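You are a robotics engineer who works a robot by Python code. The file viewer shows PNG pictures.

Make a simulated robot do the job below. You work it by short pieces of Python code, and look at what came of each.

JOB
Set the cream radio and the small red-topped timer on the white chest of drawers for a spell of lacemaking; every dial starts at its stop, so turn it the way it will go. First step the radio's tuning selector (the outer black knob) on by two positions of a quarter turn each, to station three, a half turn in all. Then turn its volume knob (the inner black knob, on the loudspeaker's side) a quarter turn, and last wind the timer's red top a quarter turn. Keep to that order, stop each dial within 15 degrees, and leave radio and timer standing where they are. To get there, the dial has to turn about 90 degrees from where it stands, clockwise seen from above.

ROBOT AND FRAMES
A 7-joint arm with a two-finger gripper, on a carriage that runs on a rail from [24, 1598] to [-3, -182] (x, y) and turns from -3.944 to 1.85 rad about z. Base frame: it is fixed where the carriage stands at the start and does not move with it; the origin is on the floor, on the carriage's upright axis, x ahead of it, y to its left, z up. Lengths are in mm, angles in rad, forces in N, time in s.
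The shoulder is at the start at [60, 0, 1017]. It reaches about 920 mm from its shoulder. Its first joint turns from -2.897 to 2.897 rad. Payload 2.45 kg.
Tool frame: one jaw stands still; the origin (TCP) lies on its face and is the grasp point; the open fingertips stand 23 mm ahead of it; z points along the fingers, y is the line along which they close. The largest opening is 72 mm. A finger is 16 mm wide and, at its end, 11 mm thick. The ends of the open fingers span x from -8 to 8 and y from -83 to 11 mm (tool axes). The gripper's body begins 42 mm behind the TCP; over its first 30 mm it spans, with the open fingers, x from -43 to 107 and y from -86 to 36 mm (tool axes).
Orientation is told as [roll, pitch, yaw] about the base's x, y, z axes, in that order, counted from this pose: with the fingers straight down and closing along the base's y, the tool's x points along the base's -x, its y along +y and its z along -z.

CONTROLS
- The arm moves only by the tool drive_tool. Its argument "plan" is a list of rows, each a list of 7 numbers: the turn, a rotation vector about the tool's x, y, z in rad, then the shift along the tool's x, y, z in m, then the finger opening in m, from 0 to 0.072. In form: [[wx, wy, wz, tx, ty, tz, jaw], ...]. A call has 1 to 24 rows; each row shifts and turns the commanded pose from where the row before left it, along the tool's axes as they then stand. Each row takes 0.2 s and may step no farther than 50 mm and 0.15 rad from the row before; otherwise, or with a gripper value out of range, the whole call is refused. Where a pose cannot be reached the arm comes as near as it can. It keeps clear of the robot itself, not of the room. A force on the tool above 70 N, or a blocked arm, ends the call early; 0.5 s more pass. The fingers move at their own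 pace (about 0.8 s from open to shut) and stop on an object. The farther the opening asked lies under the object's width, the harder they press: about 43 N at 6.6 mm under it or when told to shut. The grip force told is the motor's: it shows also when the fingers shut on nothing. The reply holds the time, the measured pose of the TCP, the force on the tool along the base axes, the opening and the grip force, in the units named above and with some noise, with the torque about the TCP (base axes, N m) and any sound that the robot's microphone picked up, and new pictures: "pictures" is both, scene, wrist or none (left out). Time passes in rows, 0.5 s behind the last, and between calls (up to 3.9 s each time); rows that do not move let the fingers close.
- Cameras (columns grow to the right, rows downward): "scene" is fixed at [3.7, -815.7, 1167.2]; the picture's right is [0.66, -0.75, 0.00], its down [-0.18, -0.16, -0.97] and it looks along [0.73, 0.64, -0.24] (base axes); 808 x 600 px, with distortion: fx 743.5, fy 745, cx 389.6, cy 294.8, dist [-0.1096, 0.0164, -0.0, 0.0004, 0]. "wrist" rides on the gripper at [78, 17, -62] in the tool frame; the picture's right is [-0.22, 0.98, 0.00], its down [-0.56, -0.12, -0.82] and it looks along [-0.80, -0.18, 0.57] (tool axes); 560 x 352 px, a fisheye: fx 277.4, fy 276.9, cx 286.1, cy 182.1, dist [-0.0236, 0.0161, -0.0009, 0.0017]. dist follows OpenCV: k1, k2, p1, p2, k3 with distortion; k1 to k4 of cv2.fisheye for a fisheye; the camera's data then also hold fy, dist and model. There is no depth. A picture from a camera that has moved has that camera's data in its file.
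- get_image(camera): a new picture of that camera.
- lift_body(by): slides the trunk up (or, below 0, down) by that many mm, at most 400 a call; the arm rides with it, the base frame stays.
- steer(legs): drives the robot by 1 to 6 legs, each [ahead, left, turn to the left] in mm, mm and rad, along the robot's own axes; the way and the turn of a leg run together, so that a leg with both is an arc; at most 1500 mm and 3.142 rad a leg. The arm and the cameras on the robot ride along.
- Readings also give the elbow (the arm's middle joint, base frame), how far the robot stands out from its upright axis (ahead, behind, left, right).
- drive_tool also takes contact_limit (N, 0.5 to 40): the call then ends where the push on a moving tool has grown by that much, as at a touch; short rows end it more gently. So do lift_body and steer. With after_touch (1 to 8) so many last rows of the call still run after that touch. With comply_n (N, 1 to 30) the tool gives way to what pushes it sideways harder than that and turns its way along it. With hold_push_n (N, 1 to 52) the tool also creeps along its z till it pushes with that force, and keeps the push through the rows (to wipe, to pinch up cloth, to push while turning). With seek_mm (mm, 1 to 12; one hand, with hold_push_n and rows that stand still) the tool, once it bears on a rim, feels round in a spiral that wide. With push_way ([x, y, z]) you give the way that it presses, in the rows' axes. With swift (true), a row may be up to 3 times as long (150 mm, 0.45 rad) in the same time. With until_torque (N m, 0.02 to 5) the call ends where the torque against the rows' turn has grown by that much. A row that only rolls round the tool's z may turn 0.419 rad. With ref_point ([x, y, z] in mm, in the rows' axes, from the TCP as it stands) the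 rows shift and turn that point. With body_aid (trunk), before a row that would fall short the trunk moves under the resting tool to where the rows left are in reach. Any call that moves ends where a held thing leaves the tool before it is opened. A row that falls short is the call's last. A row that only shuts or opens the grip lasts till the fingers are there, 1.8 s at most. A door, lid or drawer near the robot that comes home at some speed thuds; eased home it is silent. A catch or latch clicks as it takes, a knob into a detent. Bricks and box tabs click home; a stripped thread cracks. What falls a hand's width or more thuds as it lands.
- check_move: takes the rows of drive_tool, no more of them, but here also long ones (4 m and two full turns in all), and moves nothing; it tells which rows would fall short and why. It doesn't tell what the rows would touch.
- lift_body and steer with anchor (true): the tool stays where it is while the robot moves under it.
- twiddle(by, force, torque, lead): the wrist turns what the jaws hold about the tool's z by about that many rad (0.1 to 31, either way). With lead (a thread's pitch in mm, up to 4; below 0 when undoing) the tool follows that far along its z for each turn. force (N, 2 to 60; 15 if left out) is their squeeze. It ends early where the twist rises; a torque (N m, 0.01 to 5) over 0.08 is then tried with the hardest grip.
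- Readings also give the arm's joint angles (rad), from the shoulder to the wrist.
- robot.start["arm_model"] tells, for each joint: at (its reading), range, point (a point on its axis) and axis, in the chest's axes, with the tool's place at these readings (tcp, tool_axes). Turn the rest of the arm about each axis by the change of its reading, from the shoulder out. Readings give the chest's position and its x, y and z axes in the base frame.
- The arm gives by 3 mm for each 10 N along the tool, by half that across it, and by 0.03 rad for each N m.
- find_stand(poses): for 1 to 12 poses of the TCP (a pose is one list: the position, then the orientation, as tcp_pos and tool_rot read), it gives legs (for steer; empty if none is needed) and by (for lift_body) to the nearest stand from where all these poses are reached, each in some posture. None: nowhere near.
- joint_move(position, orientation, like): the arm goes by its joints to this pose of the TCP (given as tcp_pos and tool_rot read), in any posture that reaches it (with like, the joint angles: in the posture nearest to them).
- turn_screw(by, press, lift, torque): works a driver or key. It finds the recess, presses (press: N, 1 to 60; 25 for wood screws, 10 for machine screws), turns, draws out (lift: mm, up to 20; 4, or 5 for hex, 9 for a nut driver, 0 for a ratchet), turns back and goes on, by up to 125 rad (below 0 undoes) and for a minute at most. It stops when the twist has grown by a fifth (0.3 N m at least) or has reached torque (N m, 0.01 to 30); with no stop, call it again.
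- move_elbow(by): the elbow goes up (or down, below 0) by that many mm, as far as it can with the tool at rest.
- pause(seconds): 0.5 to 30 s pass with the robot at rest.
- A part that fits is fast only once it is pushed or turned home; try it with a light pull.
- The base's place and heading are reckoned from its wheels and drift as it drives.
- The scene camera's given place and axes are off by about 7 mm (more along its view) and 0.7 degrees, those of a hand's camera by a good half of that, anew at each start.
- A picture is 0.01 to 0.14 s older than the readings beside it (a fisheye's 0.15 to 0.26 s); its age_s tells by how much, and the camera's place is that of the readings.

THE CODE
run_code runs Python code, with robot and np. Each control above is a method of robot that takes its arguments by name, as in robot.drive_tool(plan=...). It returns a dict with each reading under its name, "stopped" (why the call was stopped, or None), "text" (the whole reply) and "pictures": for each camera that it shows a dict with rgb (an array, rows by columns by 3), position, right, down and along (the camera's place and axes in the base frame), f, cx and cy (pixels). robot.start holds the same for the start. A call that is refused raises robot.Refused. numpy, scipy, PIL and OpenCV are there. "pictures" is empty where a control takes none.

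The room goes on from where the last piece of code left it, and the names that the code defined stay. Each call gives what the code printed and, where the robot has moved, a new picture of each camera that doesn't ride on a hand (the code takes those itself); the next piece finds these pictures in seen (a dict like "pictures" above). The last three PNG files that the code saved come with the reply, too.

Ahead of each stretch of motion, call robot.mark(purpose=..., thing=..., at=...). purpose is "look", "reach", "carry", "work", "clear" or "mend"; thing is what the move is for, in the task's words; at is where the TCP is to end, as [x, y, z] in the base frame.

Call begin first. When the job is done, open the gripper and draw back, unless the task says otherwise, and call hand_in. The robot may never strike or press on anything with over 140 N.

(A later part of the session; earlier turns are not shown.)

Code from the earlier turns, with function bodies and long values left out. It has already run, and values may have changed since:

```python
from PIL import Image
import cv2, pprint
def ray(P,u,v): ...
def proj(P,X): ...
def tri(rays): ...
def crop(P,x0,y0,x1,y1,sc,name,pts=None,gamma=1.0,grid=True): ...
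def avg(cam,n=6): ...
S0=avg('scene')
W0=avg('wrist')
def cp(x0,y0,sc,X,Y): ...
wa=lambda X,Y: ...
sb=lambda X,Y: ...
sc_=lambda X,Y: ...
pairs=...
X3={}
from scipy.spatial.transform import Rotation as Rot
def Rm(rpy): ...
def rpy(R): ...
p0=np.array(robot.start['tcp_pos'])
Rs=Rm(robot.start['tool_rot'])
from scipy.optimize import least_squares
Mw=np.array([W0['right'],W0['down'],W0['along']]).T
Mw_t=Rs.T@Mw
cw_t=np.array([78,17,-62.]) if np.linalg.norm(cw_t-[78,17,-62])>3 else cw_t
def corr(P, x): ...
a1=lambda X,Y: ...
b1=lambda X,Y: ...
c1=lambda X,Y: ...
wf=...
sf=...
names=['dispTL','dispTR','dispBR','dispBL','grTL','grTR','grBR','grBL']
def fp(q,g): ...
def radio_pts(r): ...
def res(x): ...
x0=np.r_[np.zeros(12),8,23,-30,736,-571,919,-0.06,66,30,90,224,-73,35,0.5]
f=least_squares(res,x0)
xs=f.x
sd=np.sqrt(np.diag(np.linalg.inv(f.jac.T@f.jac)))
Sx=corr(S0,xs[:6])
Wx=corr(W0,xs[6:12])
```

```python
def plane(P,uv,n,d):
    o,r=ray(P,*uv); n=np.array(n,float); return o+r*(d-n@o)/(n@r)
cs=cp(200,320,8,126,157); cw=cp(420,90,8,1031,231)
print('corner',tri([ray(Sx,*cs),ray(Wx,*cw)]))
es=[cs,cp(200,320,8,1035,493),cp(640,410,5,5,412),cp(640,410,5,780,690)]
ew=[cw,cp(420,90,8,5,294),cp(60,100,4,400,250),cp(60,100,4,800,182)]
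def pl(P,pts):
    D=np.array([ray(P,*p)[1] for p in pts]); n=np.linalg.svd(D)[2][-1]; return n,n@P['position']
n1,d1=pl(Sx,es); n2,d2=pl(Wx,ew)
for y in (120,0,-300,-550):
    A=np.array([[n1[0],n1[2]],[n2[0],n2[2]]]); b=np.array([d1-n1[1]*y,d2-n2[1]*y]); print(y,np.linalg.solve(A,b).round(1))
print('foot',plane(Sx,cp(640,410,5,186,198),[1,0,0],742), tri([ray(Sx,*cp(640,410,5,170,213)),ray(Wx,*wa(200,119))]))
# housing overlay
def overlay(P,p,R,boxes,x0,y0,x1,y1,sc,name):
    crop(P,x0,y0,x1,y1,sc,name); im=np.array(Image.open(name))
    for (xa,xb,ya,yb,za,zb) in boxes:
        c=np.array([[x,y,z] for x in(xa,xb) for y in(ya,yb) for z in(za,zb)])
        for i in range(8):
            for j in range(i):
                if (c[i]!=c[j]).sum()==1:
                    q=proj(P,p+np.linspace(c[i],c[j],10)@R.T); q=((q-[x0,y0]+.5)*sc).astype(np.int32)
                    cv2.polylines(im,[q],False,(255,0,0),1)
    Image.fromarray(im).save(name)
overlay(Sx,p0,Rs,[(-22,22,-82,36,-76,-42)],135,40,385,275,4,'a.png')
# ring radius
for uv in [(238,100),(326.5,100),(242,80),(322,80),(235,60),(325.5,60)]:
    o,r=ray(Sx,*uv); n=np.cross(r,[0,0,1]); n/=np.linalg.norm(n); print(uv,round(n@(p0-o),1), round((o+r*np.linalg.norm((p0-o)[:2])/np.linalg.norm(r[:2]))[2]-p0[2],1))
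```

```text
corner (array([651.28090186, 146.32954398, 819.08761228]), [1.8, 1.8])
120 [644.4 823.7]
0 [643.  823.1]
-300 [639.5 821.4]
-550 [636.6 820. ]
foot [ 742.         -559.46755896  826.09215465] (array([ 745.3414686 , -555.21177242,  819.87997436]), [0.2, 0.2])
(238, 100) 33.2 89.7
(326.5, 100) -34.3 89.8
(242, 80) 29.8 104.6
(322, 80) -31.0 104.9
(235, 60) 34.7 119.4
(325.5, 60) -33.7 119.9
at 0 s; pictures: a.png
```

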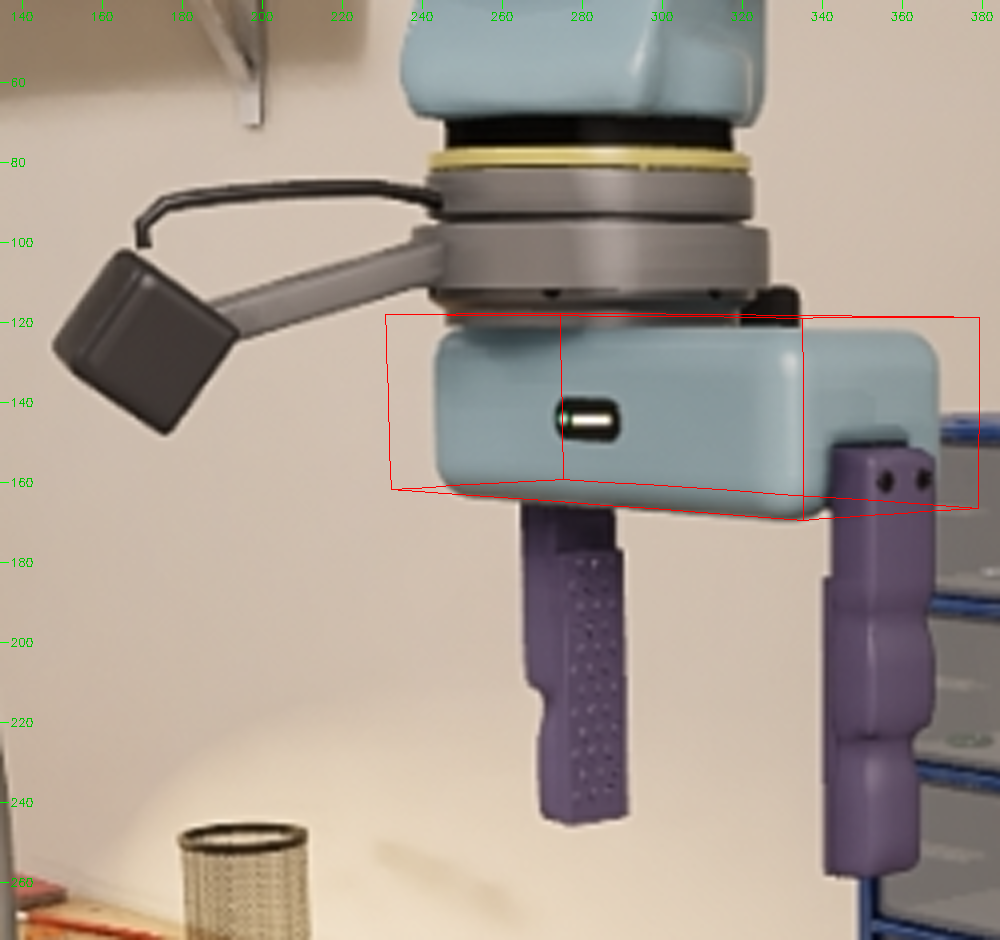

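```python
AM=robot.start['arm_model']
qa=np.array(AM['at']); AP=np.array(AM['point']); AX=np.array(AM['axis']); AX/=np.linalg.norm(AX,axis=1)[:,None]; RNG=np.array(AM['range'])
T0=np.array(AM['tcp']); TA=np.array(AM['tool_axes']).T
def fk(q,chest=np.array([0,0,1016.8]),full=False):
    R=np.eye(3); t=np.zeros(3); pts=[]
    for i in range(7):
        pts.append(R@AP[i]+t+chest)
        Ri=Rot.from_rotvec(AX[i]*(q[i]-qa[i])).as_matrix(); ti=AP[i]-Ri@AP[i]
        t=R@ti+t; R=R@Ri
    if full: return R@T0+t+chest,R@TA,np.array(pts)
    return R@T0+t+chest,R@TA
def ik(p,R,q0,chest,w=0.02):
    def r(q):
        a,b=fk(q,chest); return np.r_[(a-p)/100,Rot.from_matrix(b@R.T).as_rotvec(),w*(q-q0)]
    f=least_squares(r,np.clip(q0,RNG[:,0]+1e-3,RNG[:,1]-1e-3),bounds=(RNG[:,0],RNG[:,1])); a,b=fk(f.x,chest)
    return f.x,np.linalg.norm(a-p)
def Rknob(theta_deg,yaw=-0.017):
    # theta: direction of "down" in the tool's xy plane
    z=np.array([np.cos(yaw),np.sin(yaw),0]); x=np.array([0,0,1.]); R=np.c_[x,np.cross(z,x),z]
    return R@Rot.from_rotvec([0,0,np.radians(180-theta_deg)]).as_matrix()
ch=np.array([-2,-145,1016.8])
rng=np.random.default_rng(0)
Rk=Rknob(190); pk=np.array([703,-549,878])+Rk@[0,13,0]
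sols=[]
for i in range(14):
    q0=qa.copy(); q0[4:]=rng.uniform(-2.8,2.8,3)
    q,e=ik(pk,Rk,q0,ch,0.003)
    R2=Rknob(100); q2,e2=ik(np.array([703,-549,878])+R2@[0,13,0],R2,q,ch,0.003)
    if e<2: print(q.round(2),q2.round(2),round(e2,1),fk(q,ch,True)[2][3].round(0))
print(rpy(Rk))
print(robot.find_stand(poses=[list(pk)+list(rpy(Rk)),[707,0,880,0,0,1.57]])['text'])
```

```text
[ 0.63  1.24 -0.18  1.27 -0.33 -1.39 -2.37] [ 0.84  1.26  0.23  1.28 -0.59 -1.18 -1.11] 0.0 [ 374. -384. 1113.]
[ 1.3   1.79  1.52  1.27 -1.74 -0.13  3.  ] [ 1.29  1.93  1.68  1.28 -0.42  0.02  3.  ] 0.0 [ 201. -516.  925.]
[ 0.87  1.25  0.27  1.26  1.88  1.13 -0.15] [0.97 1.31 0.47 1.28 1.84 1.02 1.32] 0.0 [ 321. -442. 1110.]
[ 0.85  1.24  0.23  1.27  1.89  1.15 -0.14] [0.95 1.3  0.44 1.28 1.85 1.04 1.33] 0.0 [ 325. -438. 1112.]
[ 1.27  1.64  1.26  1.27 -1.39 -0.36  3.  ] [ 1.29  1.93  1.68  1.28 -0.42  0.02  3.  ] 0.0 [ 212. -520.  979.]
[ 0.92  1.26  0.35  1.26  1.85  1.08 -0.17] [1.01 1.33 0.55 1.28 1.82 0.97 1.31] 0.0 [ 311. -452. 1106.]
[ 0.97  1.29  0.46  1.27 -0.79 -1.   -2.8 ] [ 1.13  1.43  0.83  1.28 -1.01 -0.75 -1.51] 0.0 [ 297. -465. 1098.]
[ 1.3   1.88  1.65  1.27 -2.86 -0.04 -2.32] [ 1.3   1.9   1.65  1.28 -2.12 -0.03 -1.52] 0.0 [ 199. -508.  898.]
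[ 1.27  1.64  1.27  1.27 -1.4  -0.36  3.  ] [ 1.29  1.93  1.68  1.28 -0.42  0.02  3.  ] 0.0 [ 212. -520.  978.]
[ 0.71  1.23 -0.03  1.26  1.97  1.31 -0.07] [0.83 1.26 0.21 1.28 1.91 1.19 1.39] 0.0 [ 356. -404. 1116.]
[ 0.58  1.25 -0.27  1.27 -0.26 -1.44 -2.31] [ 0.8   1.25  0.15  1.28 -0.53 -1.23 -1.06] 0.0 [ 384. -372. 1110.]
[ 1.06  1.34  0.65  1.27  1.77  0.87 -0.23] [1.13 1.42 0.81 1.28 1.75 0.76 1.25] 0.0 [ 274. -485. 1080.]
[ 0.66  1.23 -0.12  1.26  2.    1.36 -0.04] [0.79 1.25 0.13 1.28 1.93 1.24 1.41] 0.0 [ 367. -393. 1115.]
[ 0.83  1.24  0.19  1.26 -0.6  -1.18 -2.63] [ 1.02  1.34  0.58  1.28 -0.83 -0.94 -1.35] 0.0 [ 330. -433. 1113.]
[ 1.57079633  1.3962634  -1.58779633]
legs: [[-2.7, -179.6, 0.0]]
by: 0.0
at 0 s; pictures: scene
```

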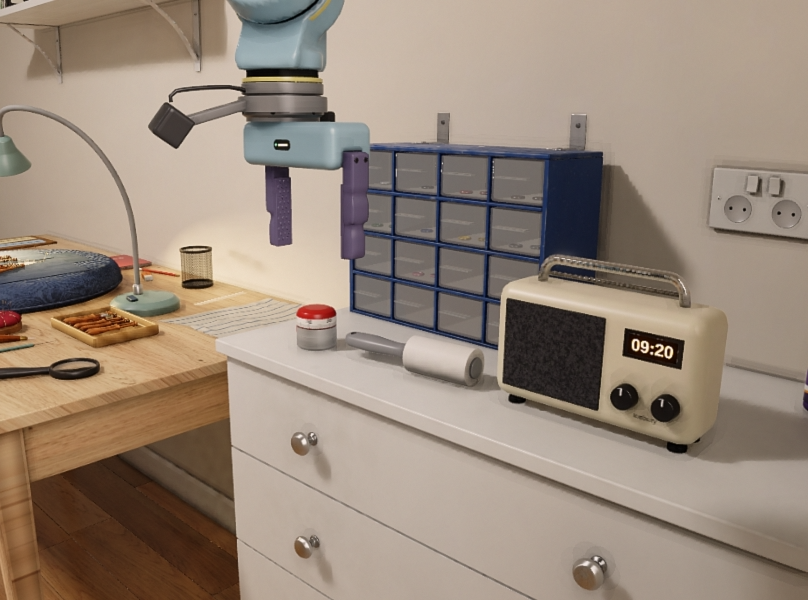

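```python
def Rdown(yaw): return Rm([0,0,yaw])
ch=np.array([-2,-150,1016.8])
qB=np.array([0.8,1.24,0.15,1.27,1.9,1.2,-0.12])
for yaw in np.radians([180,135,90,45,0,-45,-90,-135]):
    R=Rdown(yaw); p=np.array([737,1,882])+R@[0,31,0]
    q,e=ik(p,R,np.array([-0.2,1.0,0,0.9,0,1.3,-1+0*yaw]),ch,0.002); print(round(np.degrees(yaw)),q.round(2),round(e,1))
Rk=Rknob(190); pk=np.array([590,-549,890])+Rk@[0,17,0]
q,e=ik(pk,Rk,qB,ch,0.003); print(q.round(2),e)
for s in np.linspace(0,1,9):
    p,R,pts=fk(qa+(q-qa)*s,ch,True); print(round(s,2),p.round(0),R[:,2].round(2),R[:,0].round(2),pts[3].round(0))
```

```text
180 [ 0.19  1.31  1.1   0.92 -1.57  1.64 -3.  ] 0.4
135 [-0.12  1.04  0.17  1.05 -0.51  1.25 -2.42] 0.0
90 [-0.22  1.02  0.02  1.08 -0.36  1.22 -1.67] 0.0
45 [-0.32  1.07 -0.16  0.98 -0.21  1.29 -0.97] 0.0
0 [-0.37  1.17 -0.32  0.78 -0.1   1.45 -0.29] 0.0
-45 [-0.34  1.28 -0.43  0.55 -0.06  1.62  0.42] 0.0
-90 [-0.32  1.32 -0.52  0.48  0.    1.68  1.14] 0.0
-135 [-0.38  1.28 -0.74  0.68  0.24  1.61  1.81] 0.0
[ 0.98  1.09  0.17  1.65  1.77  1.43 -0.34] 0.0002746526538232613
0.0 [ 380. -507. 1088.] [ 0.  0. -1.] [-1. -0. -0.] [ 164. -291. 1384.]
0.12 [ 415. -481. 1052.] [ 0.13  0.24 -0.96] [-0.97  0.25 -0.07] [ 182. -318. 1367.]
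0.25 [ 452. -462. 1027.] [ 0.28  0.44 -0.85] [-0.87  0.5  -0.03] [ 200. -344. 1346.]
0.38 [ 489. -451. 1009.] [ 0.44  0.56 -0.7 ] [-0.71  0.69  0.11] [ 216. -368. 1323.]
0.5 [ 524. -453.  995.] [ 0.61  0.6  -0.51] [-0.53  0.79  0.3 ] [ 230. -391. 1297.]
0.62 [ 554. -467.  979.] [ 0.76  0.55 -0.33] [-0.34  0.78  0.53] [ 244. -411. 1268.]
0.75 [ 577. -493.  959.] [ 0.89  0.42 -0.17] [-0.17  0.65  0.74] [ 255. -430. 1238.]
0.88 [ 590. -527.  931.] [ 0.97  0.22 -0.06] [-0.05  0.44  0.9 ] [ 265. -446. 1206.]
1.0 [ 590. -566.  893.] [ 1.   -0.02 -0.  ] [0.   0.17 0.98] [ 274. -459. 1172.]
at 0 s; pictures: none, as the robot has not moved
```

```python
def show(r):
    print({k:r.get(k) for k in ('stopped','tcp_pos','tool_rot','force','torque','width','grip_force','joint angles')})
    for l in r['text'].split('\n'):
        if not any(l.startswith(k) for k in ('tcp_pos','tool_rot','force','torque','width','grip_force','joint angles','elbow','trunk','stands','chest axes')): print('  ',l)
Rk=Rknob(190); pk=np.array([595,-548,930])+Rk@[0,17,0]
robot.mark(purpose='reach',thing="radio's tuning selector",at=[float(v) for v in pk])
r=robot.steer(legs=[[-1.5,-150,0]]); show(r)
ch=np.array(r['chest position'])
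q,e=ik(pk,Rk,qB,ch,0.003); print(q.round(2),e)
r=robot.joint_move(position=[float(v) for v in pk],orientation=[float(v) for v in rpy(Rk)],like=[float(v) for v in q]); show(r)
def avg(cam,n=6):
    ps=[robot.get_image(camera=cam)['pictures'][cam] for _ in range(n)]
    P=dict(ps[-1]); P['rgb']=np.mean([p['rgb'].astype(float) for p in ps[1:]],0).round().astype(np.uint8)
    for k in ('position','right','down','along'): P[k]=np.mean([p[k] for p in ps],0)
    P['sd']=np.std([p['position'] for p in ps],0)
    return P
r1=r; W1=avg('wrist'); S1=avg('scene'); print(W1['position'],W1['sd'])
crop(W1,0,0,560,352,2,'a.png')
```

```text
{'stopped': None, 'tcp_pos': [380.8, -506.7, 1086.8], 'tool_rot': [0.0, 0.0, -0.001], 'force': [-0.7, -0.1, -0.4], 'torque': [0.0, 0.0, 0.04], 'width': 71.8, 'grip_force': 0.1, 'joint angles': [0.963, 0.354, 0.168, 1.7, -0.424, 1.288, -1.136]}
   clock: 1.6
   robot x, y, heading: [-3.4, -148.9, -0.003]
   chest position: [-2.0, -149.7, 1017.5]
[ 0.97  1.01  0.16  1.67  1.79  1.39 -0.28] 0.0002632324005752106
{'stopped': None, 'tcp_pos': [593.7, -565.6, 932.6], 'tool_rot': [1.58, 1.399, -1.573], 'force': [0.0, 1.1, 1.4], 'torque': [0.0, -0.01, 0.0], 'width': 71.8, 'grip_force': 0.0, 'joint angles': [0.965, 1.009, 0.161, 1.667, 1.789, 1.391, -0.272]}
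   clock: 6.2
   robot x, y, heading: [-0.6, -152.9, 0.003]
   chest position: [-2.8, -150.4, 1017.3]
[ 532.1 -568.8 1012.8] [0. 0. 0.]
at 6 s; pictures: scene, a.png
```

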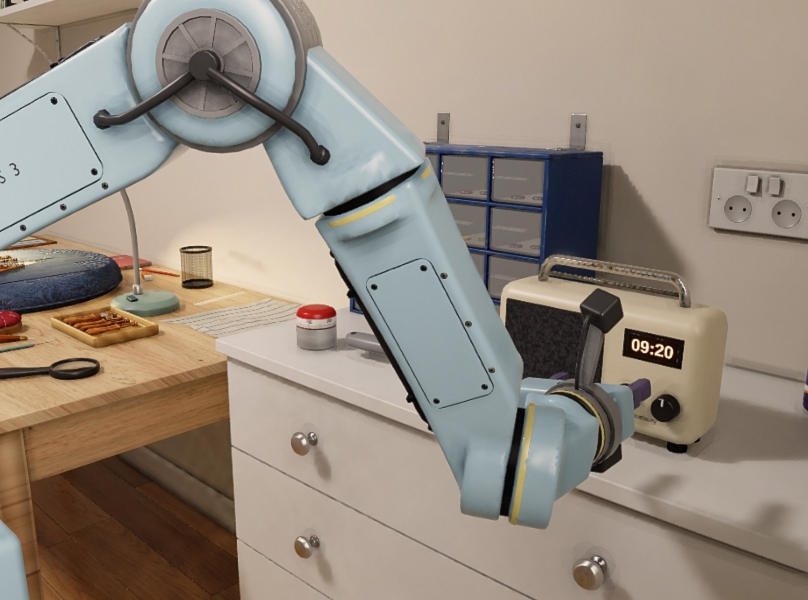

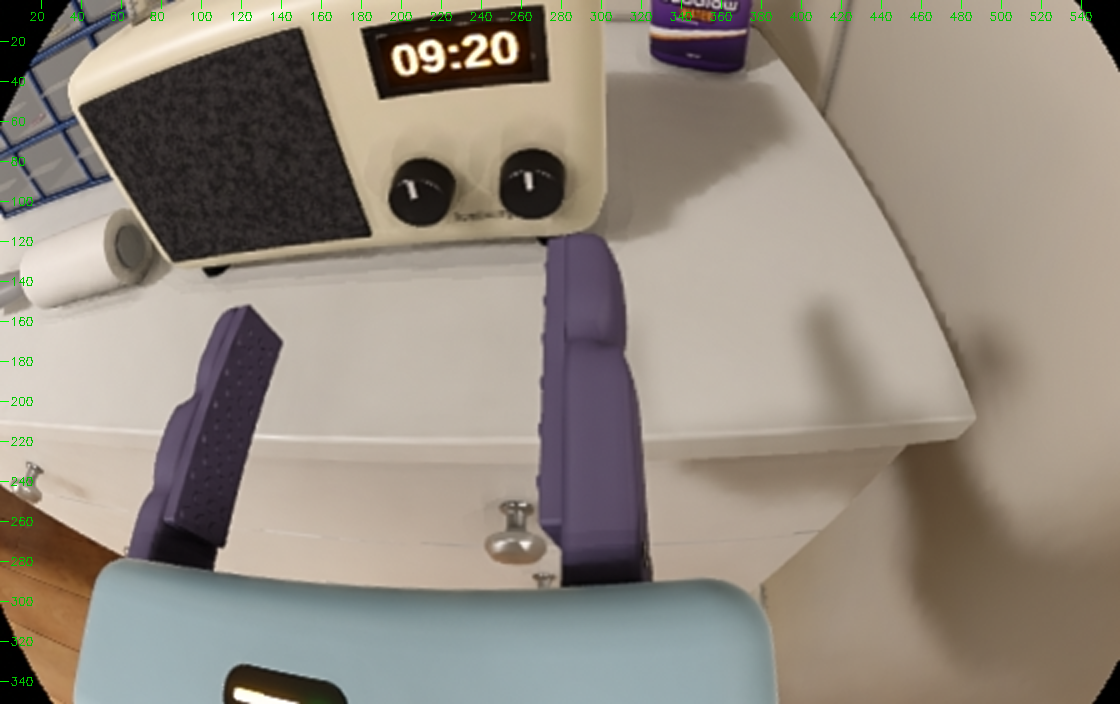

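```python
crop(W1,140,0,300,125,7,'a.png',gamma=0.6)
crop(W1,30,10,160,145,7,'b.png',gamma=0.8)
crop(S1,500,270,700,490,5,'c.png',gamma=0.7)
print(fk(np.array(r1['joint angles']),np.array([-2.3,-150,1017])))
```

```text
(array([ 595.38465592, -564.03868945,  932.89248567]), array([[-0.00020794, -0.01349724,  0.99990914],
       [ 0.16975545, -0.98539697, -0.01326592],
       [ 0.98548647,  0.16973711,  0.00249609]]))
at 6 s; pictures: a.png, b.png, c.png
```

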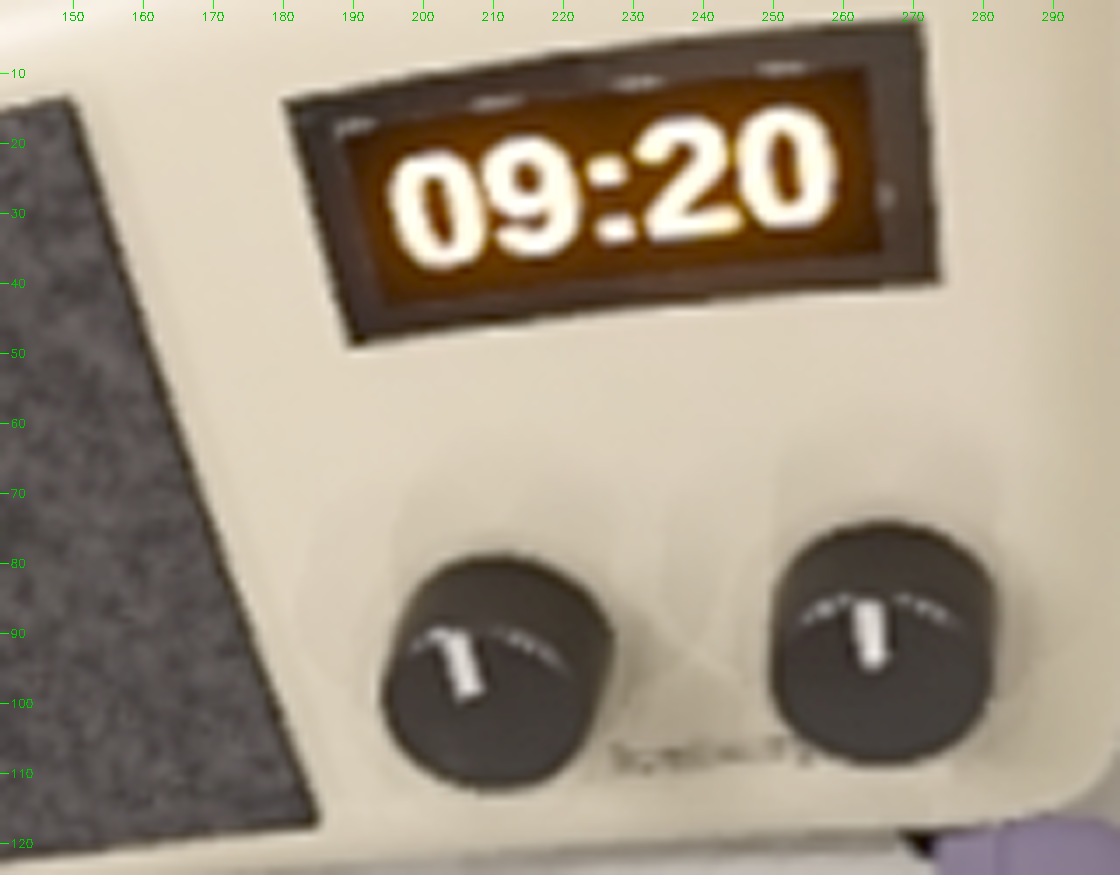

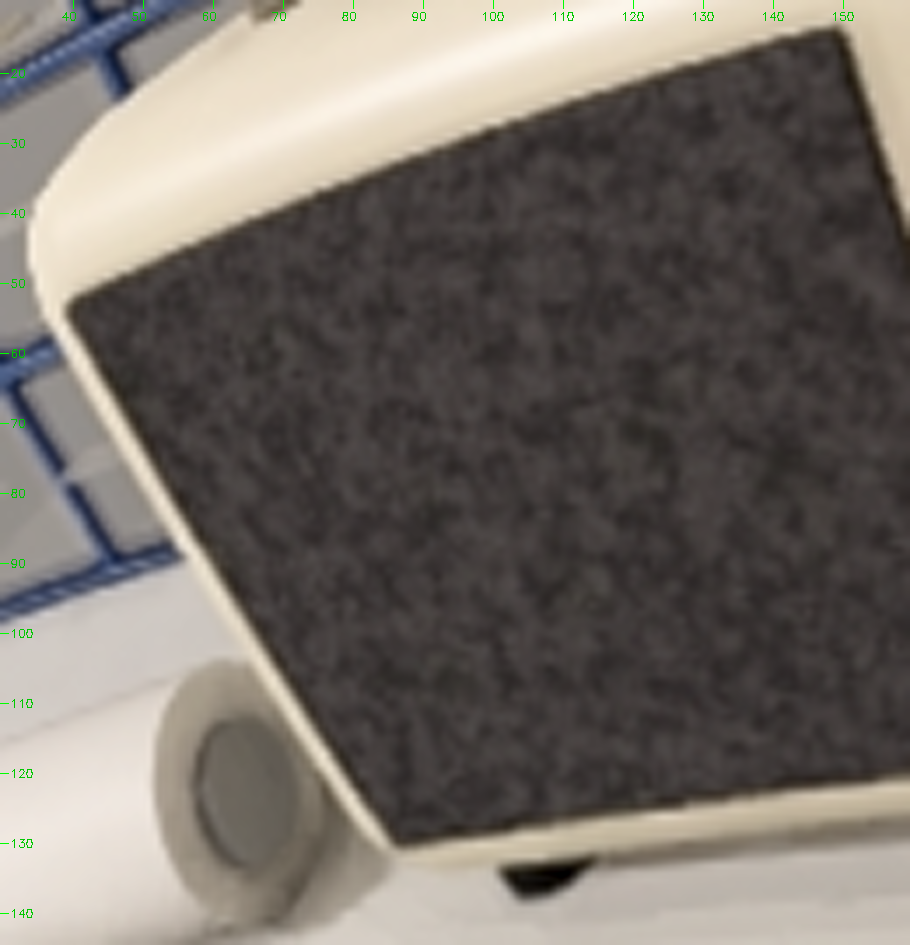

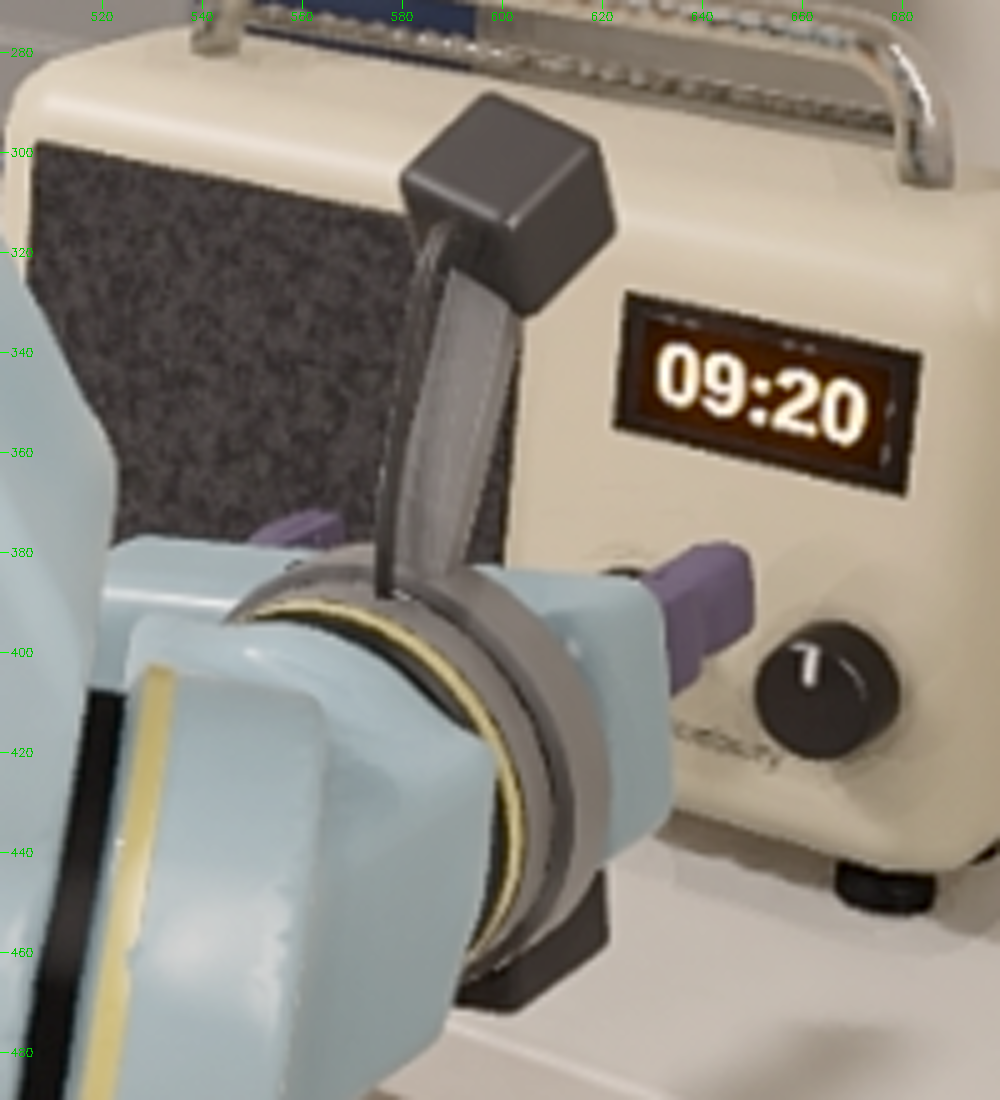

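```python
from scipy.spatial import ConvexHull
from scipy.ndimage import map_coordinates
# nominal camera axes in the tool frame
Ms=[Rs.T@np.array([W0['right'],W0['down'],W0['along']]).T, Rm(r1['tool_rot']).T@np.array([W1['right'],W1['down'],W1['along']]).T]
print(Ms[0].T.round(4),Ms[1].T.round(4))
U,_,Vt=np.linalg.svd(Ms[0]+Ms[1]); Mt=U@Vt; ct=np.array([78,17,-62.])
def tool_of(P):
    M=np.array([P['right'],P['down'],P['along']]).T; U,_,Vt=np.linalg.svd(M); R=(U@Vt)@Mt.T
    return P['position']-R@ct,R
print(tool_of(W0)[0],tool_of(W1)[0])
def wcam(P,p,R,xc):
    Q=dict(P); M=R@Mt; Q['position']=p+R@ct; Q['right'],Q['down'],Q['along']=M.T
    return corr(Q,xc)
def outline(P,c,rmin,rmax,angs=None,frac=0.5):
    g=(P['rgb'].astype(float)).mean(2); out=[]
    for a in (np.radians(np.arange(0,360,12)) if angs is None else np.radians(angs)):
        rr=np.arange(rmin,rmax,0.1); u=c[0]+rr*np.cos(a); v=c[1]+rr*np.sin(a)
        s=map_coordinates(g,[v,u],order=3,mode='nearest'); d=np.gradient(s)
        d=np.where(s<0.85*s[-5:].mean(),d,0)
        idx=np.where(d>0.6*d.max())[0]; j=idx[-1]; 
        k=[i for i in idx if i>j-25]; i=np.average(k,weights=d[k]); r_=rmin+0.1*i
        out.append((c[0]+r_*np.cos(a),c[1]+r_*np.sin(a)))
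    return np.array(out)
def hull_d(pts2,q):
    E=ConvexHull(pts2).equations; return (q@E[:,:2].T+E[:,2]).max(1)
def knob_pts(c,yaw,rb,rt,h,bev=1.0):
    n=np.array([np.cos(yaw),np.sin(yaw),0]); u=np.array([-np.sin(yaw),np.cos(yaw),0]); v=np.array([0,0,1.])
    a=np.linspace(0,2*np.pi,72,endpoint=False); C=np.outer(np.cos(a),u)+np.outer(np.sin(a),v)
    return np.r_[c+rb*C, c-n*(h-bev)+rt*C, c-n*h+(rt-bev)*C]
a2=lambda X,Y: cp(140,0,7,X,Y); b2=lambda X,Y: cp(30,10,7,X,Y)
obs1={'dispTL':a2(281,101),'dispTR':a2(923,17),'dispBR':a2(943,284),'dispBL':a2(349,349),'grTR':a2(72,95),'grBR':a2(320,827),'grTL':b2(64,305),'grBL':b2(395,848)}
ol={('S0','vol'):outline(S0,pairs['vol'][0],10.5,18),('S0','tun'):outline(S0,pairs['tun'][0],11,18),
    ('W1','vol'):outline(W1,a2(496,671),12,21),('W1','tun'):outline(W1,a2(882,642),13,21)}
crop(W1,180,60,300,125,9,'a.png',pts=np.r_[ol['W1','vol'],ol['W1','tun']])
views={'W0':dict(P=W0,p=np.array([381.9,-356.4,1088.3]),R=tool_of(W0)[1],obs={k:pairs[k][1] for k in names}),
       'W1':dict(P=W1,p=(tool_of(W1)[0]+np.array(r1['tcp_pos'])+pk+[595.4,-564,932.9])/4,R=tool_of(W1)[1],obs=obs1)}
def unpack(x):
    d=dict(xs=x[:6],xc=x[6:12],g=x[12:15],r=x[15:26],k=x[26:33],odo=x[33:36]); cams={'S0':corr(S0,d['xs'])}; tools={}
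    for i,(n,V) in enumerate(views.items()):
        e=x[36+6*i:42+6*i]; p=V['p']+e[:3]; R=Rot.from_rotvec(e[3:]).as_matrix()@V['R']
        if n!='W0':
            Ro=Rot.from_rotvec([0,0,d['odo'][2]]).as_matrix(); p=Ro@(p-[0,-150,0])+[0,-150,0]+np.r_[d['odo'][:2],0]; R=Ro@R
        tools[n]=(p,R); cams[n]=wcam(V['P'],p,R,d['xc'])
    r=d['r']; u=np.array([-np.sin(r[3]),np.cos(r[3]),0]); k=d['k']; n_=np.array([np.cos(r[3]),np.sin(r[3]),0])
    d['kc']={'tun':r[:3]+u*k[0]+[0,0,k[2]]+n_*k[6],'vol':r[:3]+u*k[1]+[0,0,k[2]]+n_*k[6]}
    d['cams']=cams; d['tools']=tools; return d
def res2(x):
    d=unpack(x); g=d['g']; r=d['r']; k=d['k']
    out=[x[:3]/np.array([4,4,7]),x[3:6]/0.008,x[6:9]/3.5,x[9:12]/0.005,[(g[0]-8)/0.5,(g[1]-23)/0.5,r[10]/0.5,(k[6]-1)/0.7,(k[3]-k[4])/0.7],d['odo']/[1,2,0.003]]
    for i in range(len(views)): out.append(x[36+6*i:42+6*i]/[.7,.7,.7,.002,.002,.002])
    p,R=d['tools']['W0']
    for q,uv in wf: out.append((proj(d['cams']['W0'],p+R@fp(q,g))[0]-uv)/0.8)
    for q,uv in sf: out.append((proj(d['cams']['S0'],p+R@fp(q,g))[0]-uv)/0.7)
    rp=radio_pts(r)
    for kk in names: out.append((proj(d['cams']['S0'],rp[kk])[0]-pairs[kk][0])/0.4)
    for n,V in views.items():
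        for kk,uv in V['obs'].items(): out.append((proj(d['cams'][n],rp[kk])[0]-uv)/0.5)
    for (n,kk),q in ol.items():
        out.append(hull_d(proj(d['cams'][n],knob_pts(d['kc'][kk],r[3],k[3],k[4],k[5])),q)/0.6)
    return np.concatenate(out)
x2=np.r_[xs,10,56,-43,13,12.5,14,1,np.zeros(3),np.zeros(12)]
f=least_squares(res2,x2,loss='soft_l1',x_scale='jac'); x2=f.x; D=unpack(x2)
sd=np.sqrt(np.diag(np.linalg.inv(f.jac.T@f.jac)))
for k in ('xs','xc','g','r','k','odo','kc'): print(k,D[k])
print(x2[36:].round(4)); print(sd.round(3)); print(f.fun.round(1))
```

```text
[[-0.2165  0.9763 -0.0012]
 [-0.559  -0.1249 -0.8197]
 [-0.8004 -0.1769  0.5728]] [[-0.2195  0.9755 -0.0028]
 [-0.5582 -0.128  -0.8198]
 [-0.8001 -0.1784  0.5728]]
[ 382.79546119 -357.10920158 1088.09681382] [ 594.25763248 -566.01449618  933.14028814]
xs [-5.74331412 -1.95159227 -0.10910672 -0.00156201 -0.00724546 -0.01118399]
xc [ 2.64787597 -4.44898217  8.80243293  0.00345071  0.00633134 -0.00130526]
g [  7.41094644  22.90874705 -30.55226808]
r [ 730.56004972 -560.80104584  918.74900651   -0.01716078   65.58259129   30.80125107   88.62457167  218.38780227  -70.16764362   36.925958      0.00608499]
k [ 10.03437219  56.77221656 -44.08818267  13.64504865  12.87540065  14.47531321   0.87027623]
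odo [-0.23085015  0.63041055 -0.00050174]
kc {'tun': array([ 731.60238703, -550.78308503,  874.66082384]), 'vol': array([ 732.40440563, -504.05212246,  874.66082384])}
[ 0.1729 -0.1609 -0.1006 -0.     -0.0001  0.0003 -0.1116  0.074   0.0472  0.0004 -0.0002 -0.0002]
[2.463 1.852 2.93  0.002 0.004 0.002 0.304 0.586 0.617 0.002 0.003 0.002 0.188 0.48  0.588 2.061 1.509 1.025 0.005 0.464 0.35  0.58  1.178 0.606 0.445 0.453
 0.282 0.42  0.445 0.154 0.177 0.437 0.617 0.99  1.697 0.002 0.707 0.711 0.659 0.002 0.002 0.002 0.698 0.691 0.664 0.002 0.002 0.002]
[-1.4 -0.5 -0.  -0.2 -0.9 -1.4  0.8 -1.3  2.5  0.7  1.3 -0.3 -1.2 -0.2  0.  -0.2  1.1 -0.2  0.3 -0.2  0.2 -0.2 -0.1 -0.  -0.1  0.2 -0.2  0.1  0.1  0.2 -0.1
 -0.1  0.2 -0.1  0.1 -0.3  0.9 -0.2  0.1  0.8 -0.5 -0.7 -0.2  0.2 -0.1 -0.6 -0.   0.1  0.2 -0.1 -0.6  0.6  0.1 -0.7 -0.   0.5 -0.3  0.2 -0.6  0.1  0.1 -0.4
  0.3  0.3  0.2 -0.1  0.   0.6 -0.5 -0.7 -0.3  0.2 -0.3  0.4 -0.2  0.4 -0.3 -0.1  0.9 -0.5 -0.  -0.2  0.1  0.3  0.2  0.  -0.  -0.1  0.3 -0.1 -0.   0.   0.3
  0.2 -0.3 -0.4 -0.2 -0.   1.5 -0.4 -0.6 -0.2  0.5  0.3 -0.1 -0.4  0.4 -0.   0.1  1.4  0.2 -0.4 -0.3 -0.1  0.1 -0.   0.  -0.   0.1  0.2 -0.3 -0.2  0.   0.3
  0.  -0.  -0.1  0.   0.2  0.1 -0.2  0.  -0.2 -0.1 -0.2  0.1  0.3 -0.1  0.  -0.5  0.7 -0.  -0.1  0.3  0.2 -0.1  0.2  0.3  0.1 -0.3 -0.   0.2  0.3  0.4  0.5
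  0.2  0.1  0.   0.1 -0.2 -0.2 -0.1 -0.2  0.1 -0.   0.1 -0.1 -0.1 -0.4 -0.1 -0.   0.2  0.5  0.3  0.2  0.  -0.  -0.5 -0.2  0.1  0.   0.4 -0.2 -0.2 -0.1 -0.2
 -0.2  0.2  0.2 -0.2 -0.   0.1  0.   0.1 -0.4 -0.2  0.3  0.1 -0.2 -0.2 -0.1 -0.   0.1 -0.2 -0.3  0.1 -0.1 -0.4 -0.5 -0.3 -0.   0.2 -0.2 -0.1  0.  -0.   0.1
  0.2 -0.   0.2  0.   0.2  0.2 -0.2]
at 6 s; pictures: a.png
```

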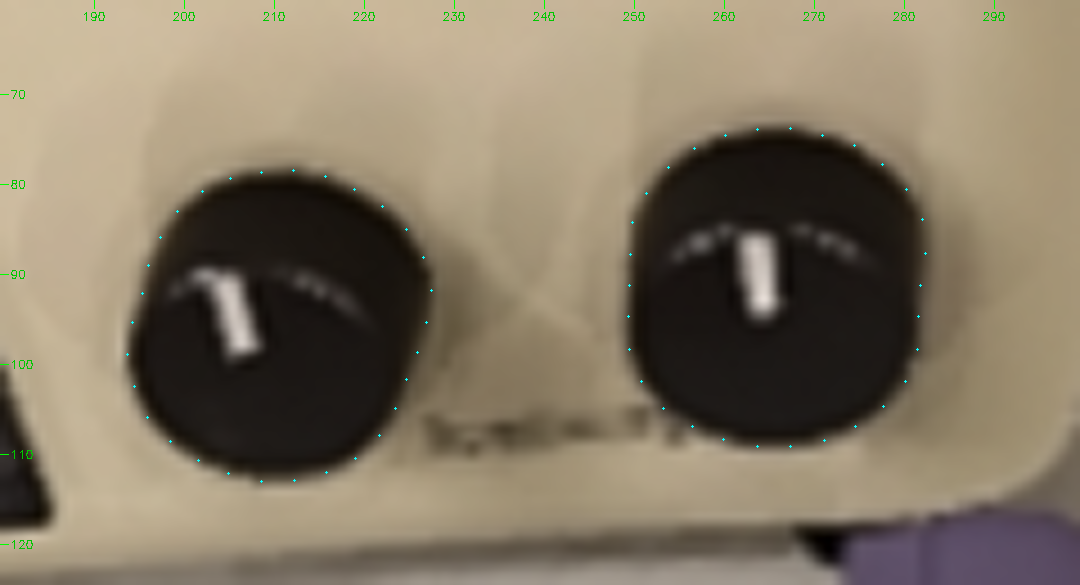

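```python
C=D['cams']
# chest edge from the three views
e1=[(100,217.2),(400,216.5)]
g=W1['rgb'].astype(float).mean(2)
e1=[(u,205+np.argmax(g[205:226,u-2:u+3].mean(1))) for u in (40,160,200,250,350,440)]
n1,d1=pl(C['S0'],es); n3,d3=pl(C['W1'],e1); n2,d2=pl(C['W0'],ew)
A=np.array([[n[0],n[2]] for n in (n1,n2,n3)]); b=np.array([d-n[1]*-550 for n,d in ((n1,d1),(n2,d2),(n3,d3))]); print(e1,np.linalg.lstsq(A,b,rcond=None)[0])
cmd=[pk.copy(),Rk.copy()]
def rows_from(poses,jaws,start=None):
    p,R=start or cmd; rows=[]
    for (p2,R2),j in zip(poses,jaws):
        rows.append([float(v) for v in np.r_[Rot.from_matrix(R.T@R2).as_rotvec(),R.T@(p2-p)/1000,j/1000]]); p,R=p2,R2
    return rows
def ease(n): 
    t=np.arange(1,n+1)/n; return 0.5*t+0.5*(3*t**2-2*t**3)
def seg(p,R,p2,R2,ss,via=None):
    w=Rot.from_matrix(R.T@R2).as_rotvec()
    return [((p+(p2-p)*s) if via is None else ((1-s)**2*p+2*s*(1-s)*via+s*s*p2),R@Rot.from_rotvec(w*s).as_matrix()) for s in ss]
def go(poses,jaws,**kw):
    r=robot.drive_tool(plan=rows_from(poses,jaws),**kw)
    if not r['stopped']: cmd[0],cmd[1]=poses[-1][0].copy(),poses[-1][1].copy()
    show(r); print('cmd',cmd[0].round(1),'rot err',Rot.from_matrix(cmd[1].T@Rm(r['tool_rot'])).as_rotvec().round(3)); return r
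yaw=D['r'][3]; nk=np.array([np.cos(yaw),np.sin(yaw),0])
Rk=Rknob(190,yaw); kc=D['kc']['tun']
p2=kc-nk*(14.5+9+23)+Rk@[0,16.5,0]; print(p2)
robot.mark(purpose='reach',thing="radio's tuning selector",at=[float(v) for v in p2])
ps=seg(cmd[0],cmd[1],p2,Rk,ease(6),via=p2-nk*45)
r2=go(ps,np.linspace(64,35,6))
W2=avg('wrist'); S2=avg('scene')
crop(W2,0,0,560,352,2,'a.png')
```

```text
[(40, np.int64(213)), (160, np.int64(219)), (200, np.int64(220)), (250, np.int64(219)), (350, np.int64(205)), (440, np.int64(205))] [645.49591509 813.55802196]
[ 684.83039632 -566.23208315  877.52601877]
{'stopped': None, 'tcp_pos': [686.0, -565.6, 877.1], 'tool_rot': [1.582, 1.397, -1.576], 'force': [0.0, 0.8, -0.1], 'torque': [0.0, -0.02, 0.01], 'width': 35.4, 'grip_force': 0.0, 'joint angles': [0.836, 1.22, 0.159, 1.332, 1.897, 1.25, -0.171]}
   clock: 7.7
   joints allow a turn about the tool's z of: [3.316, -2.967]
   robot x, y, heading: [-0.6, -152.8, 0.003]
   chest position: [-2.7, -150.5, 1017.3]
cmd [ 684.8 -566.2  877.5] rot err [0.001 0.002 0.001]
at 8 s; pictures: scene, a.png
```

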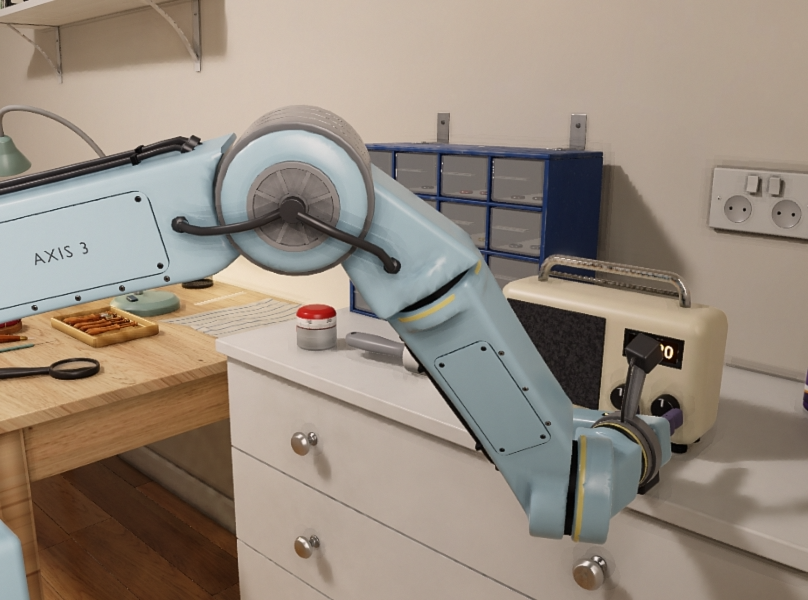

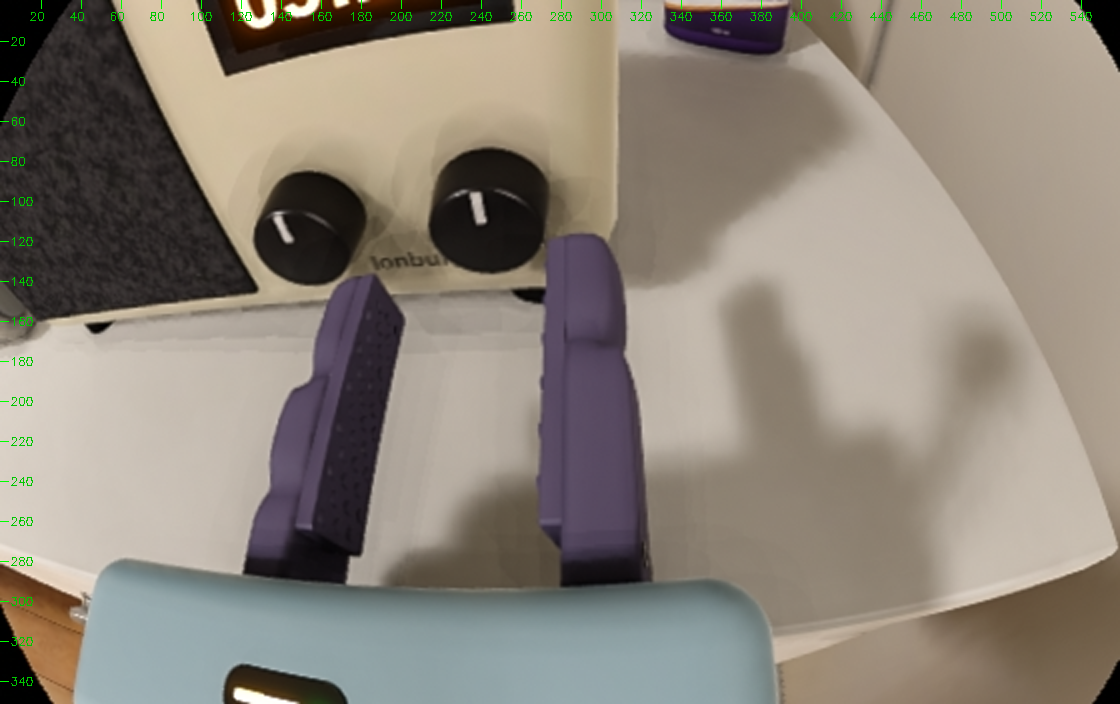

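```python
ol['W2','vol']=outline(W2,(154,113),22,34,angs=[a for a in range(0,360,12) if not 36<a<70])
ol['W2','tun']=outline(W2,(244,104),25,36,angs=[a for a in range(0,360,12) if not (12<a<50 or 108<a<140)])
crop(W2,100,0,290,170,6,'a.png',pts=np.r_[ol['W2','vol'],ol['W2','tun']],gamma=0.7)
crop(W2,135,125,215,285,6,'b.png',gamma=0.6)
crop(S2,600,370,720,510,7,'c.png',gamma=0.7)
print({k:proj(wcam(W2,*cmd,D['xc']),v).round(1) for k,v in radio_pts(D['r']).items()})
```

```text
{'dispBR': array([[255.4,  11. ]]), 'dispBL': array([[103.7,  40.6]]), 'dispTR': array([[247.1, -70. ]]), 'dispTL': array([[ 78.8, -23.3]]), 'grBR': array([[124.4, 151.2]]), 'grBL': array([[ 13.8, 164. ]]), 'grTR': array([[ 35.6, -16.2]]), 'grTL': array([[-69.2,  64.2]])}
at 8 s; pictures: a.png, b.png, c.png
```

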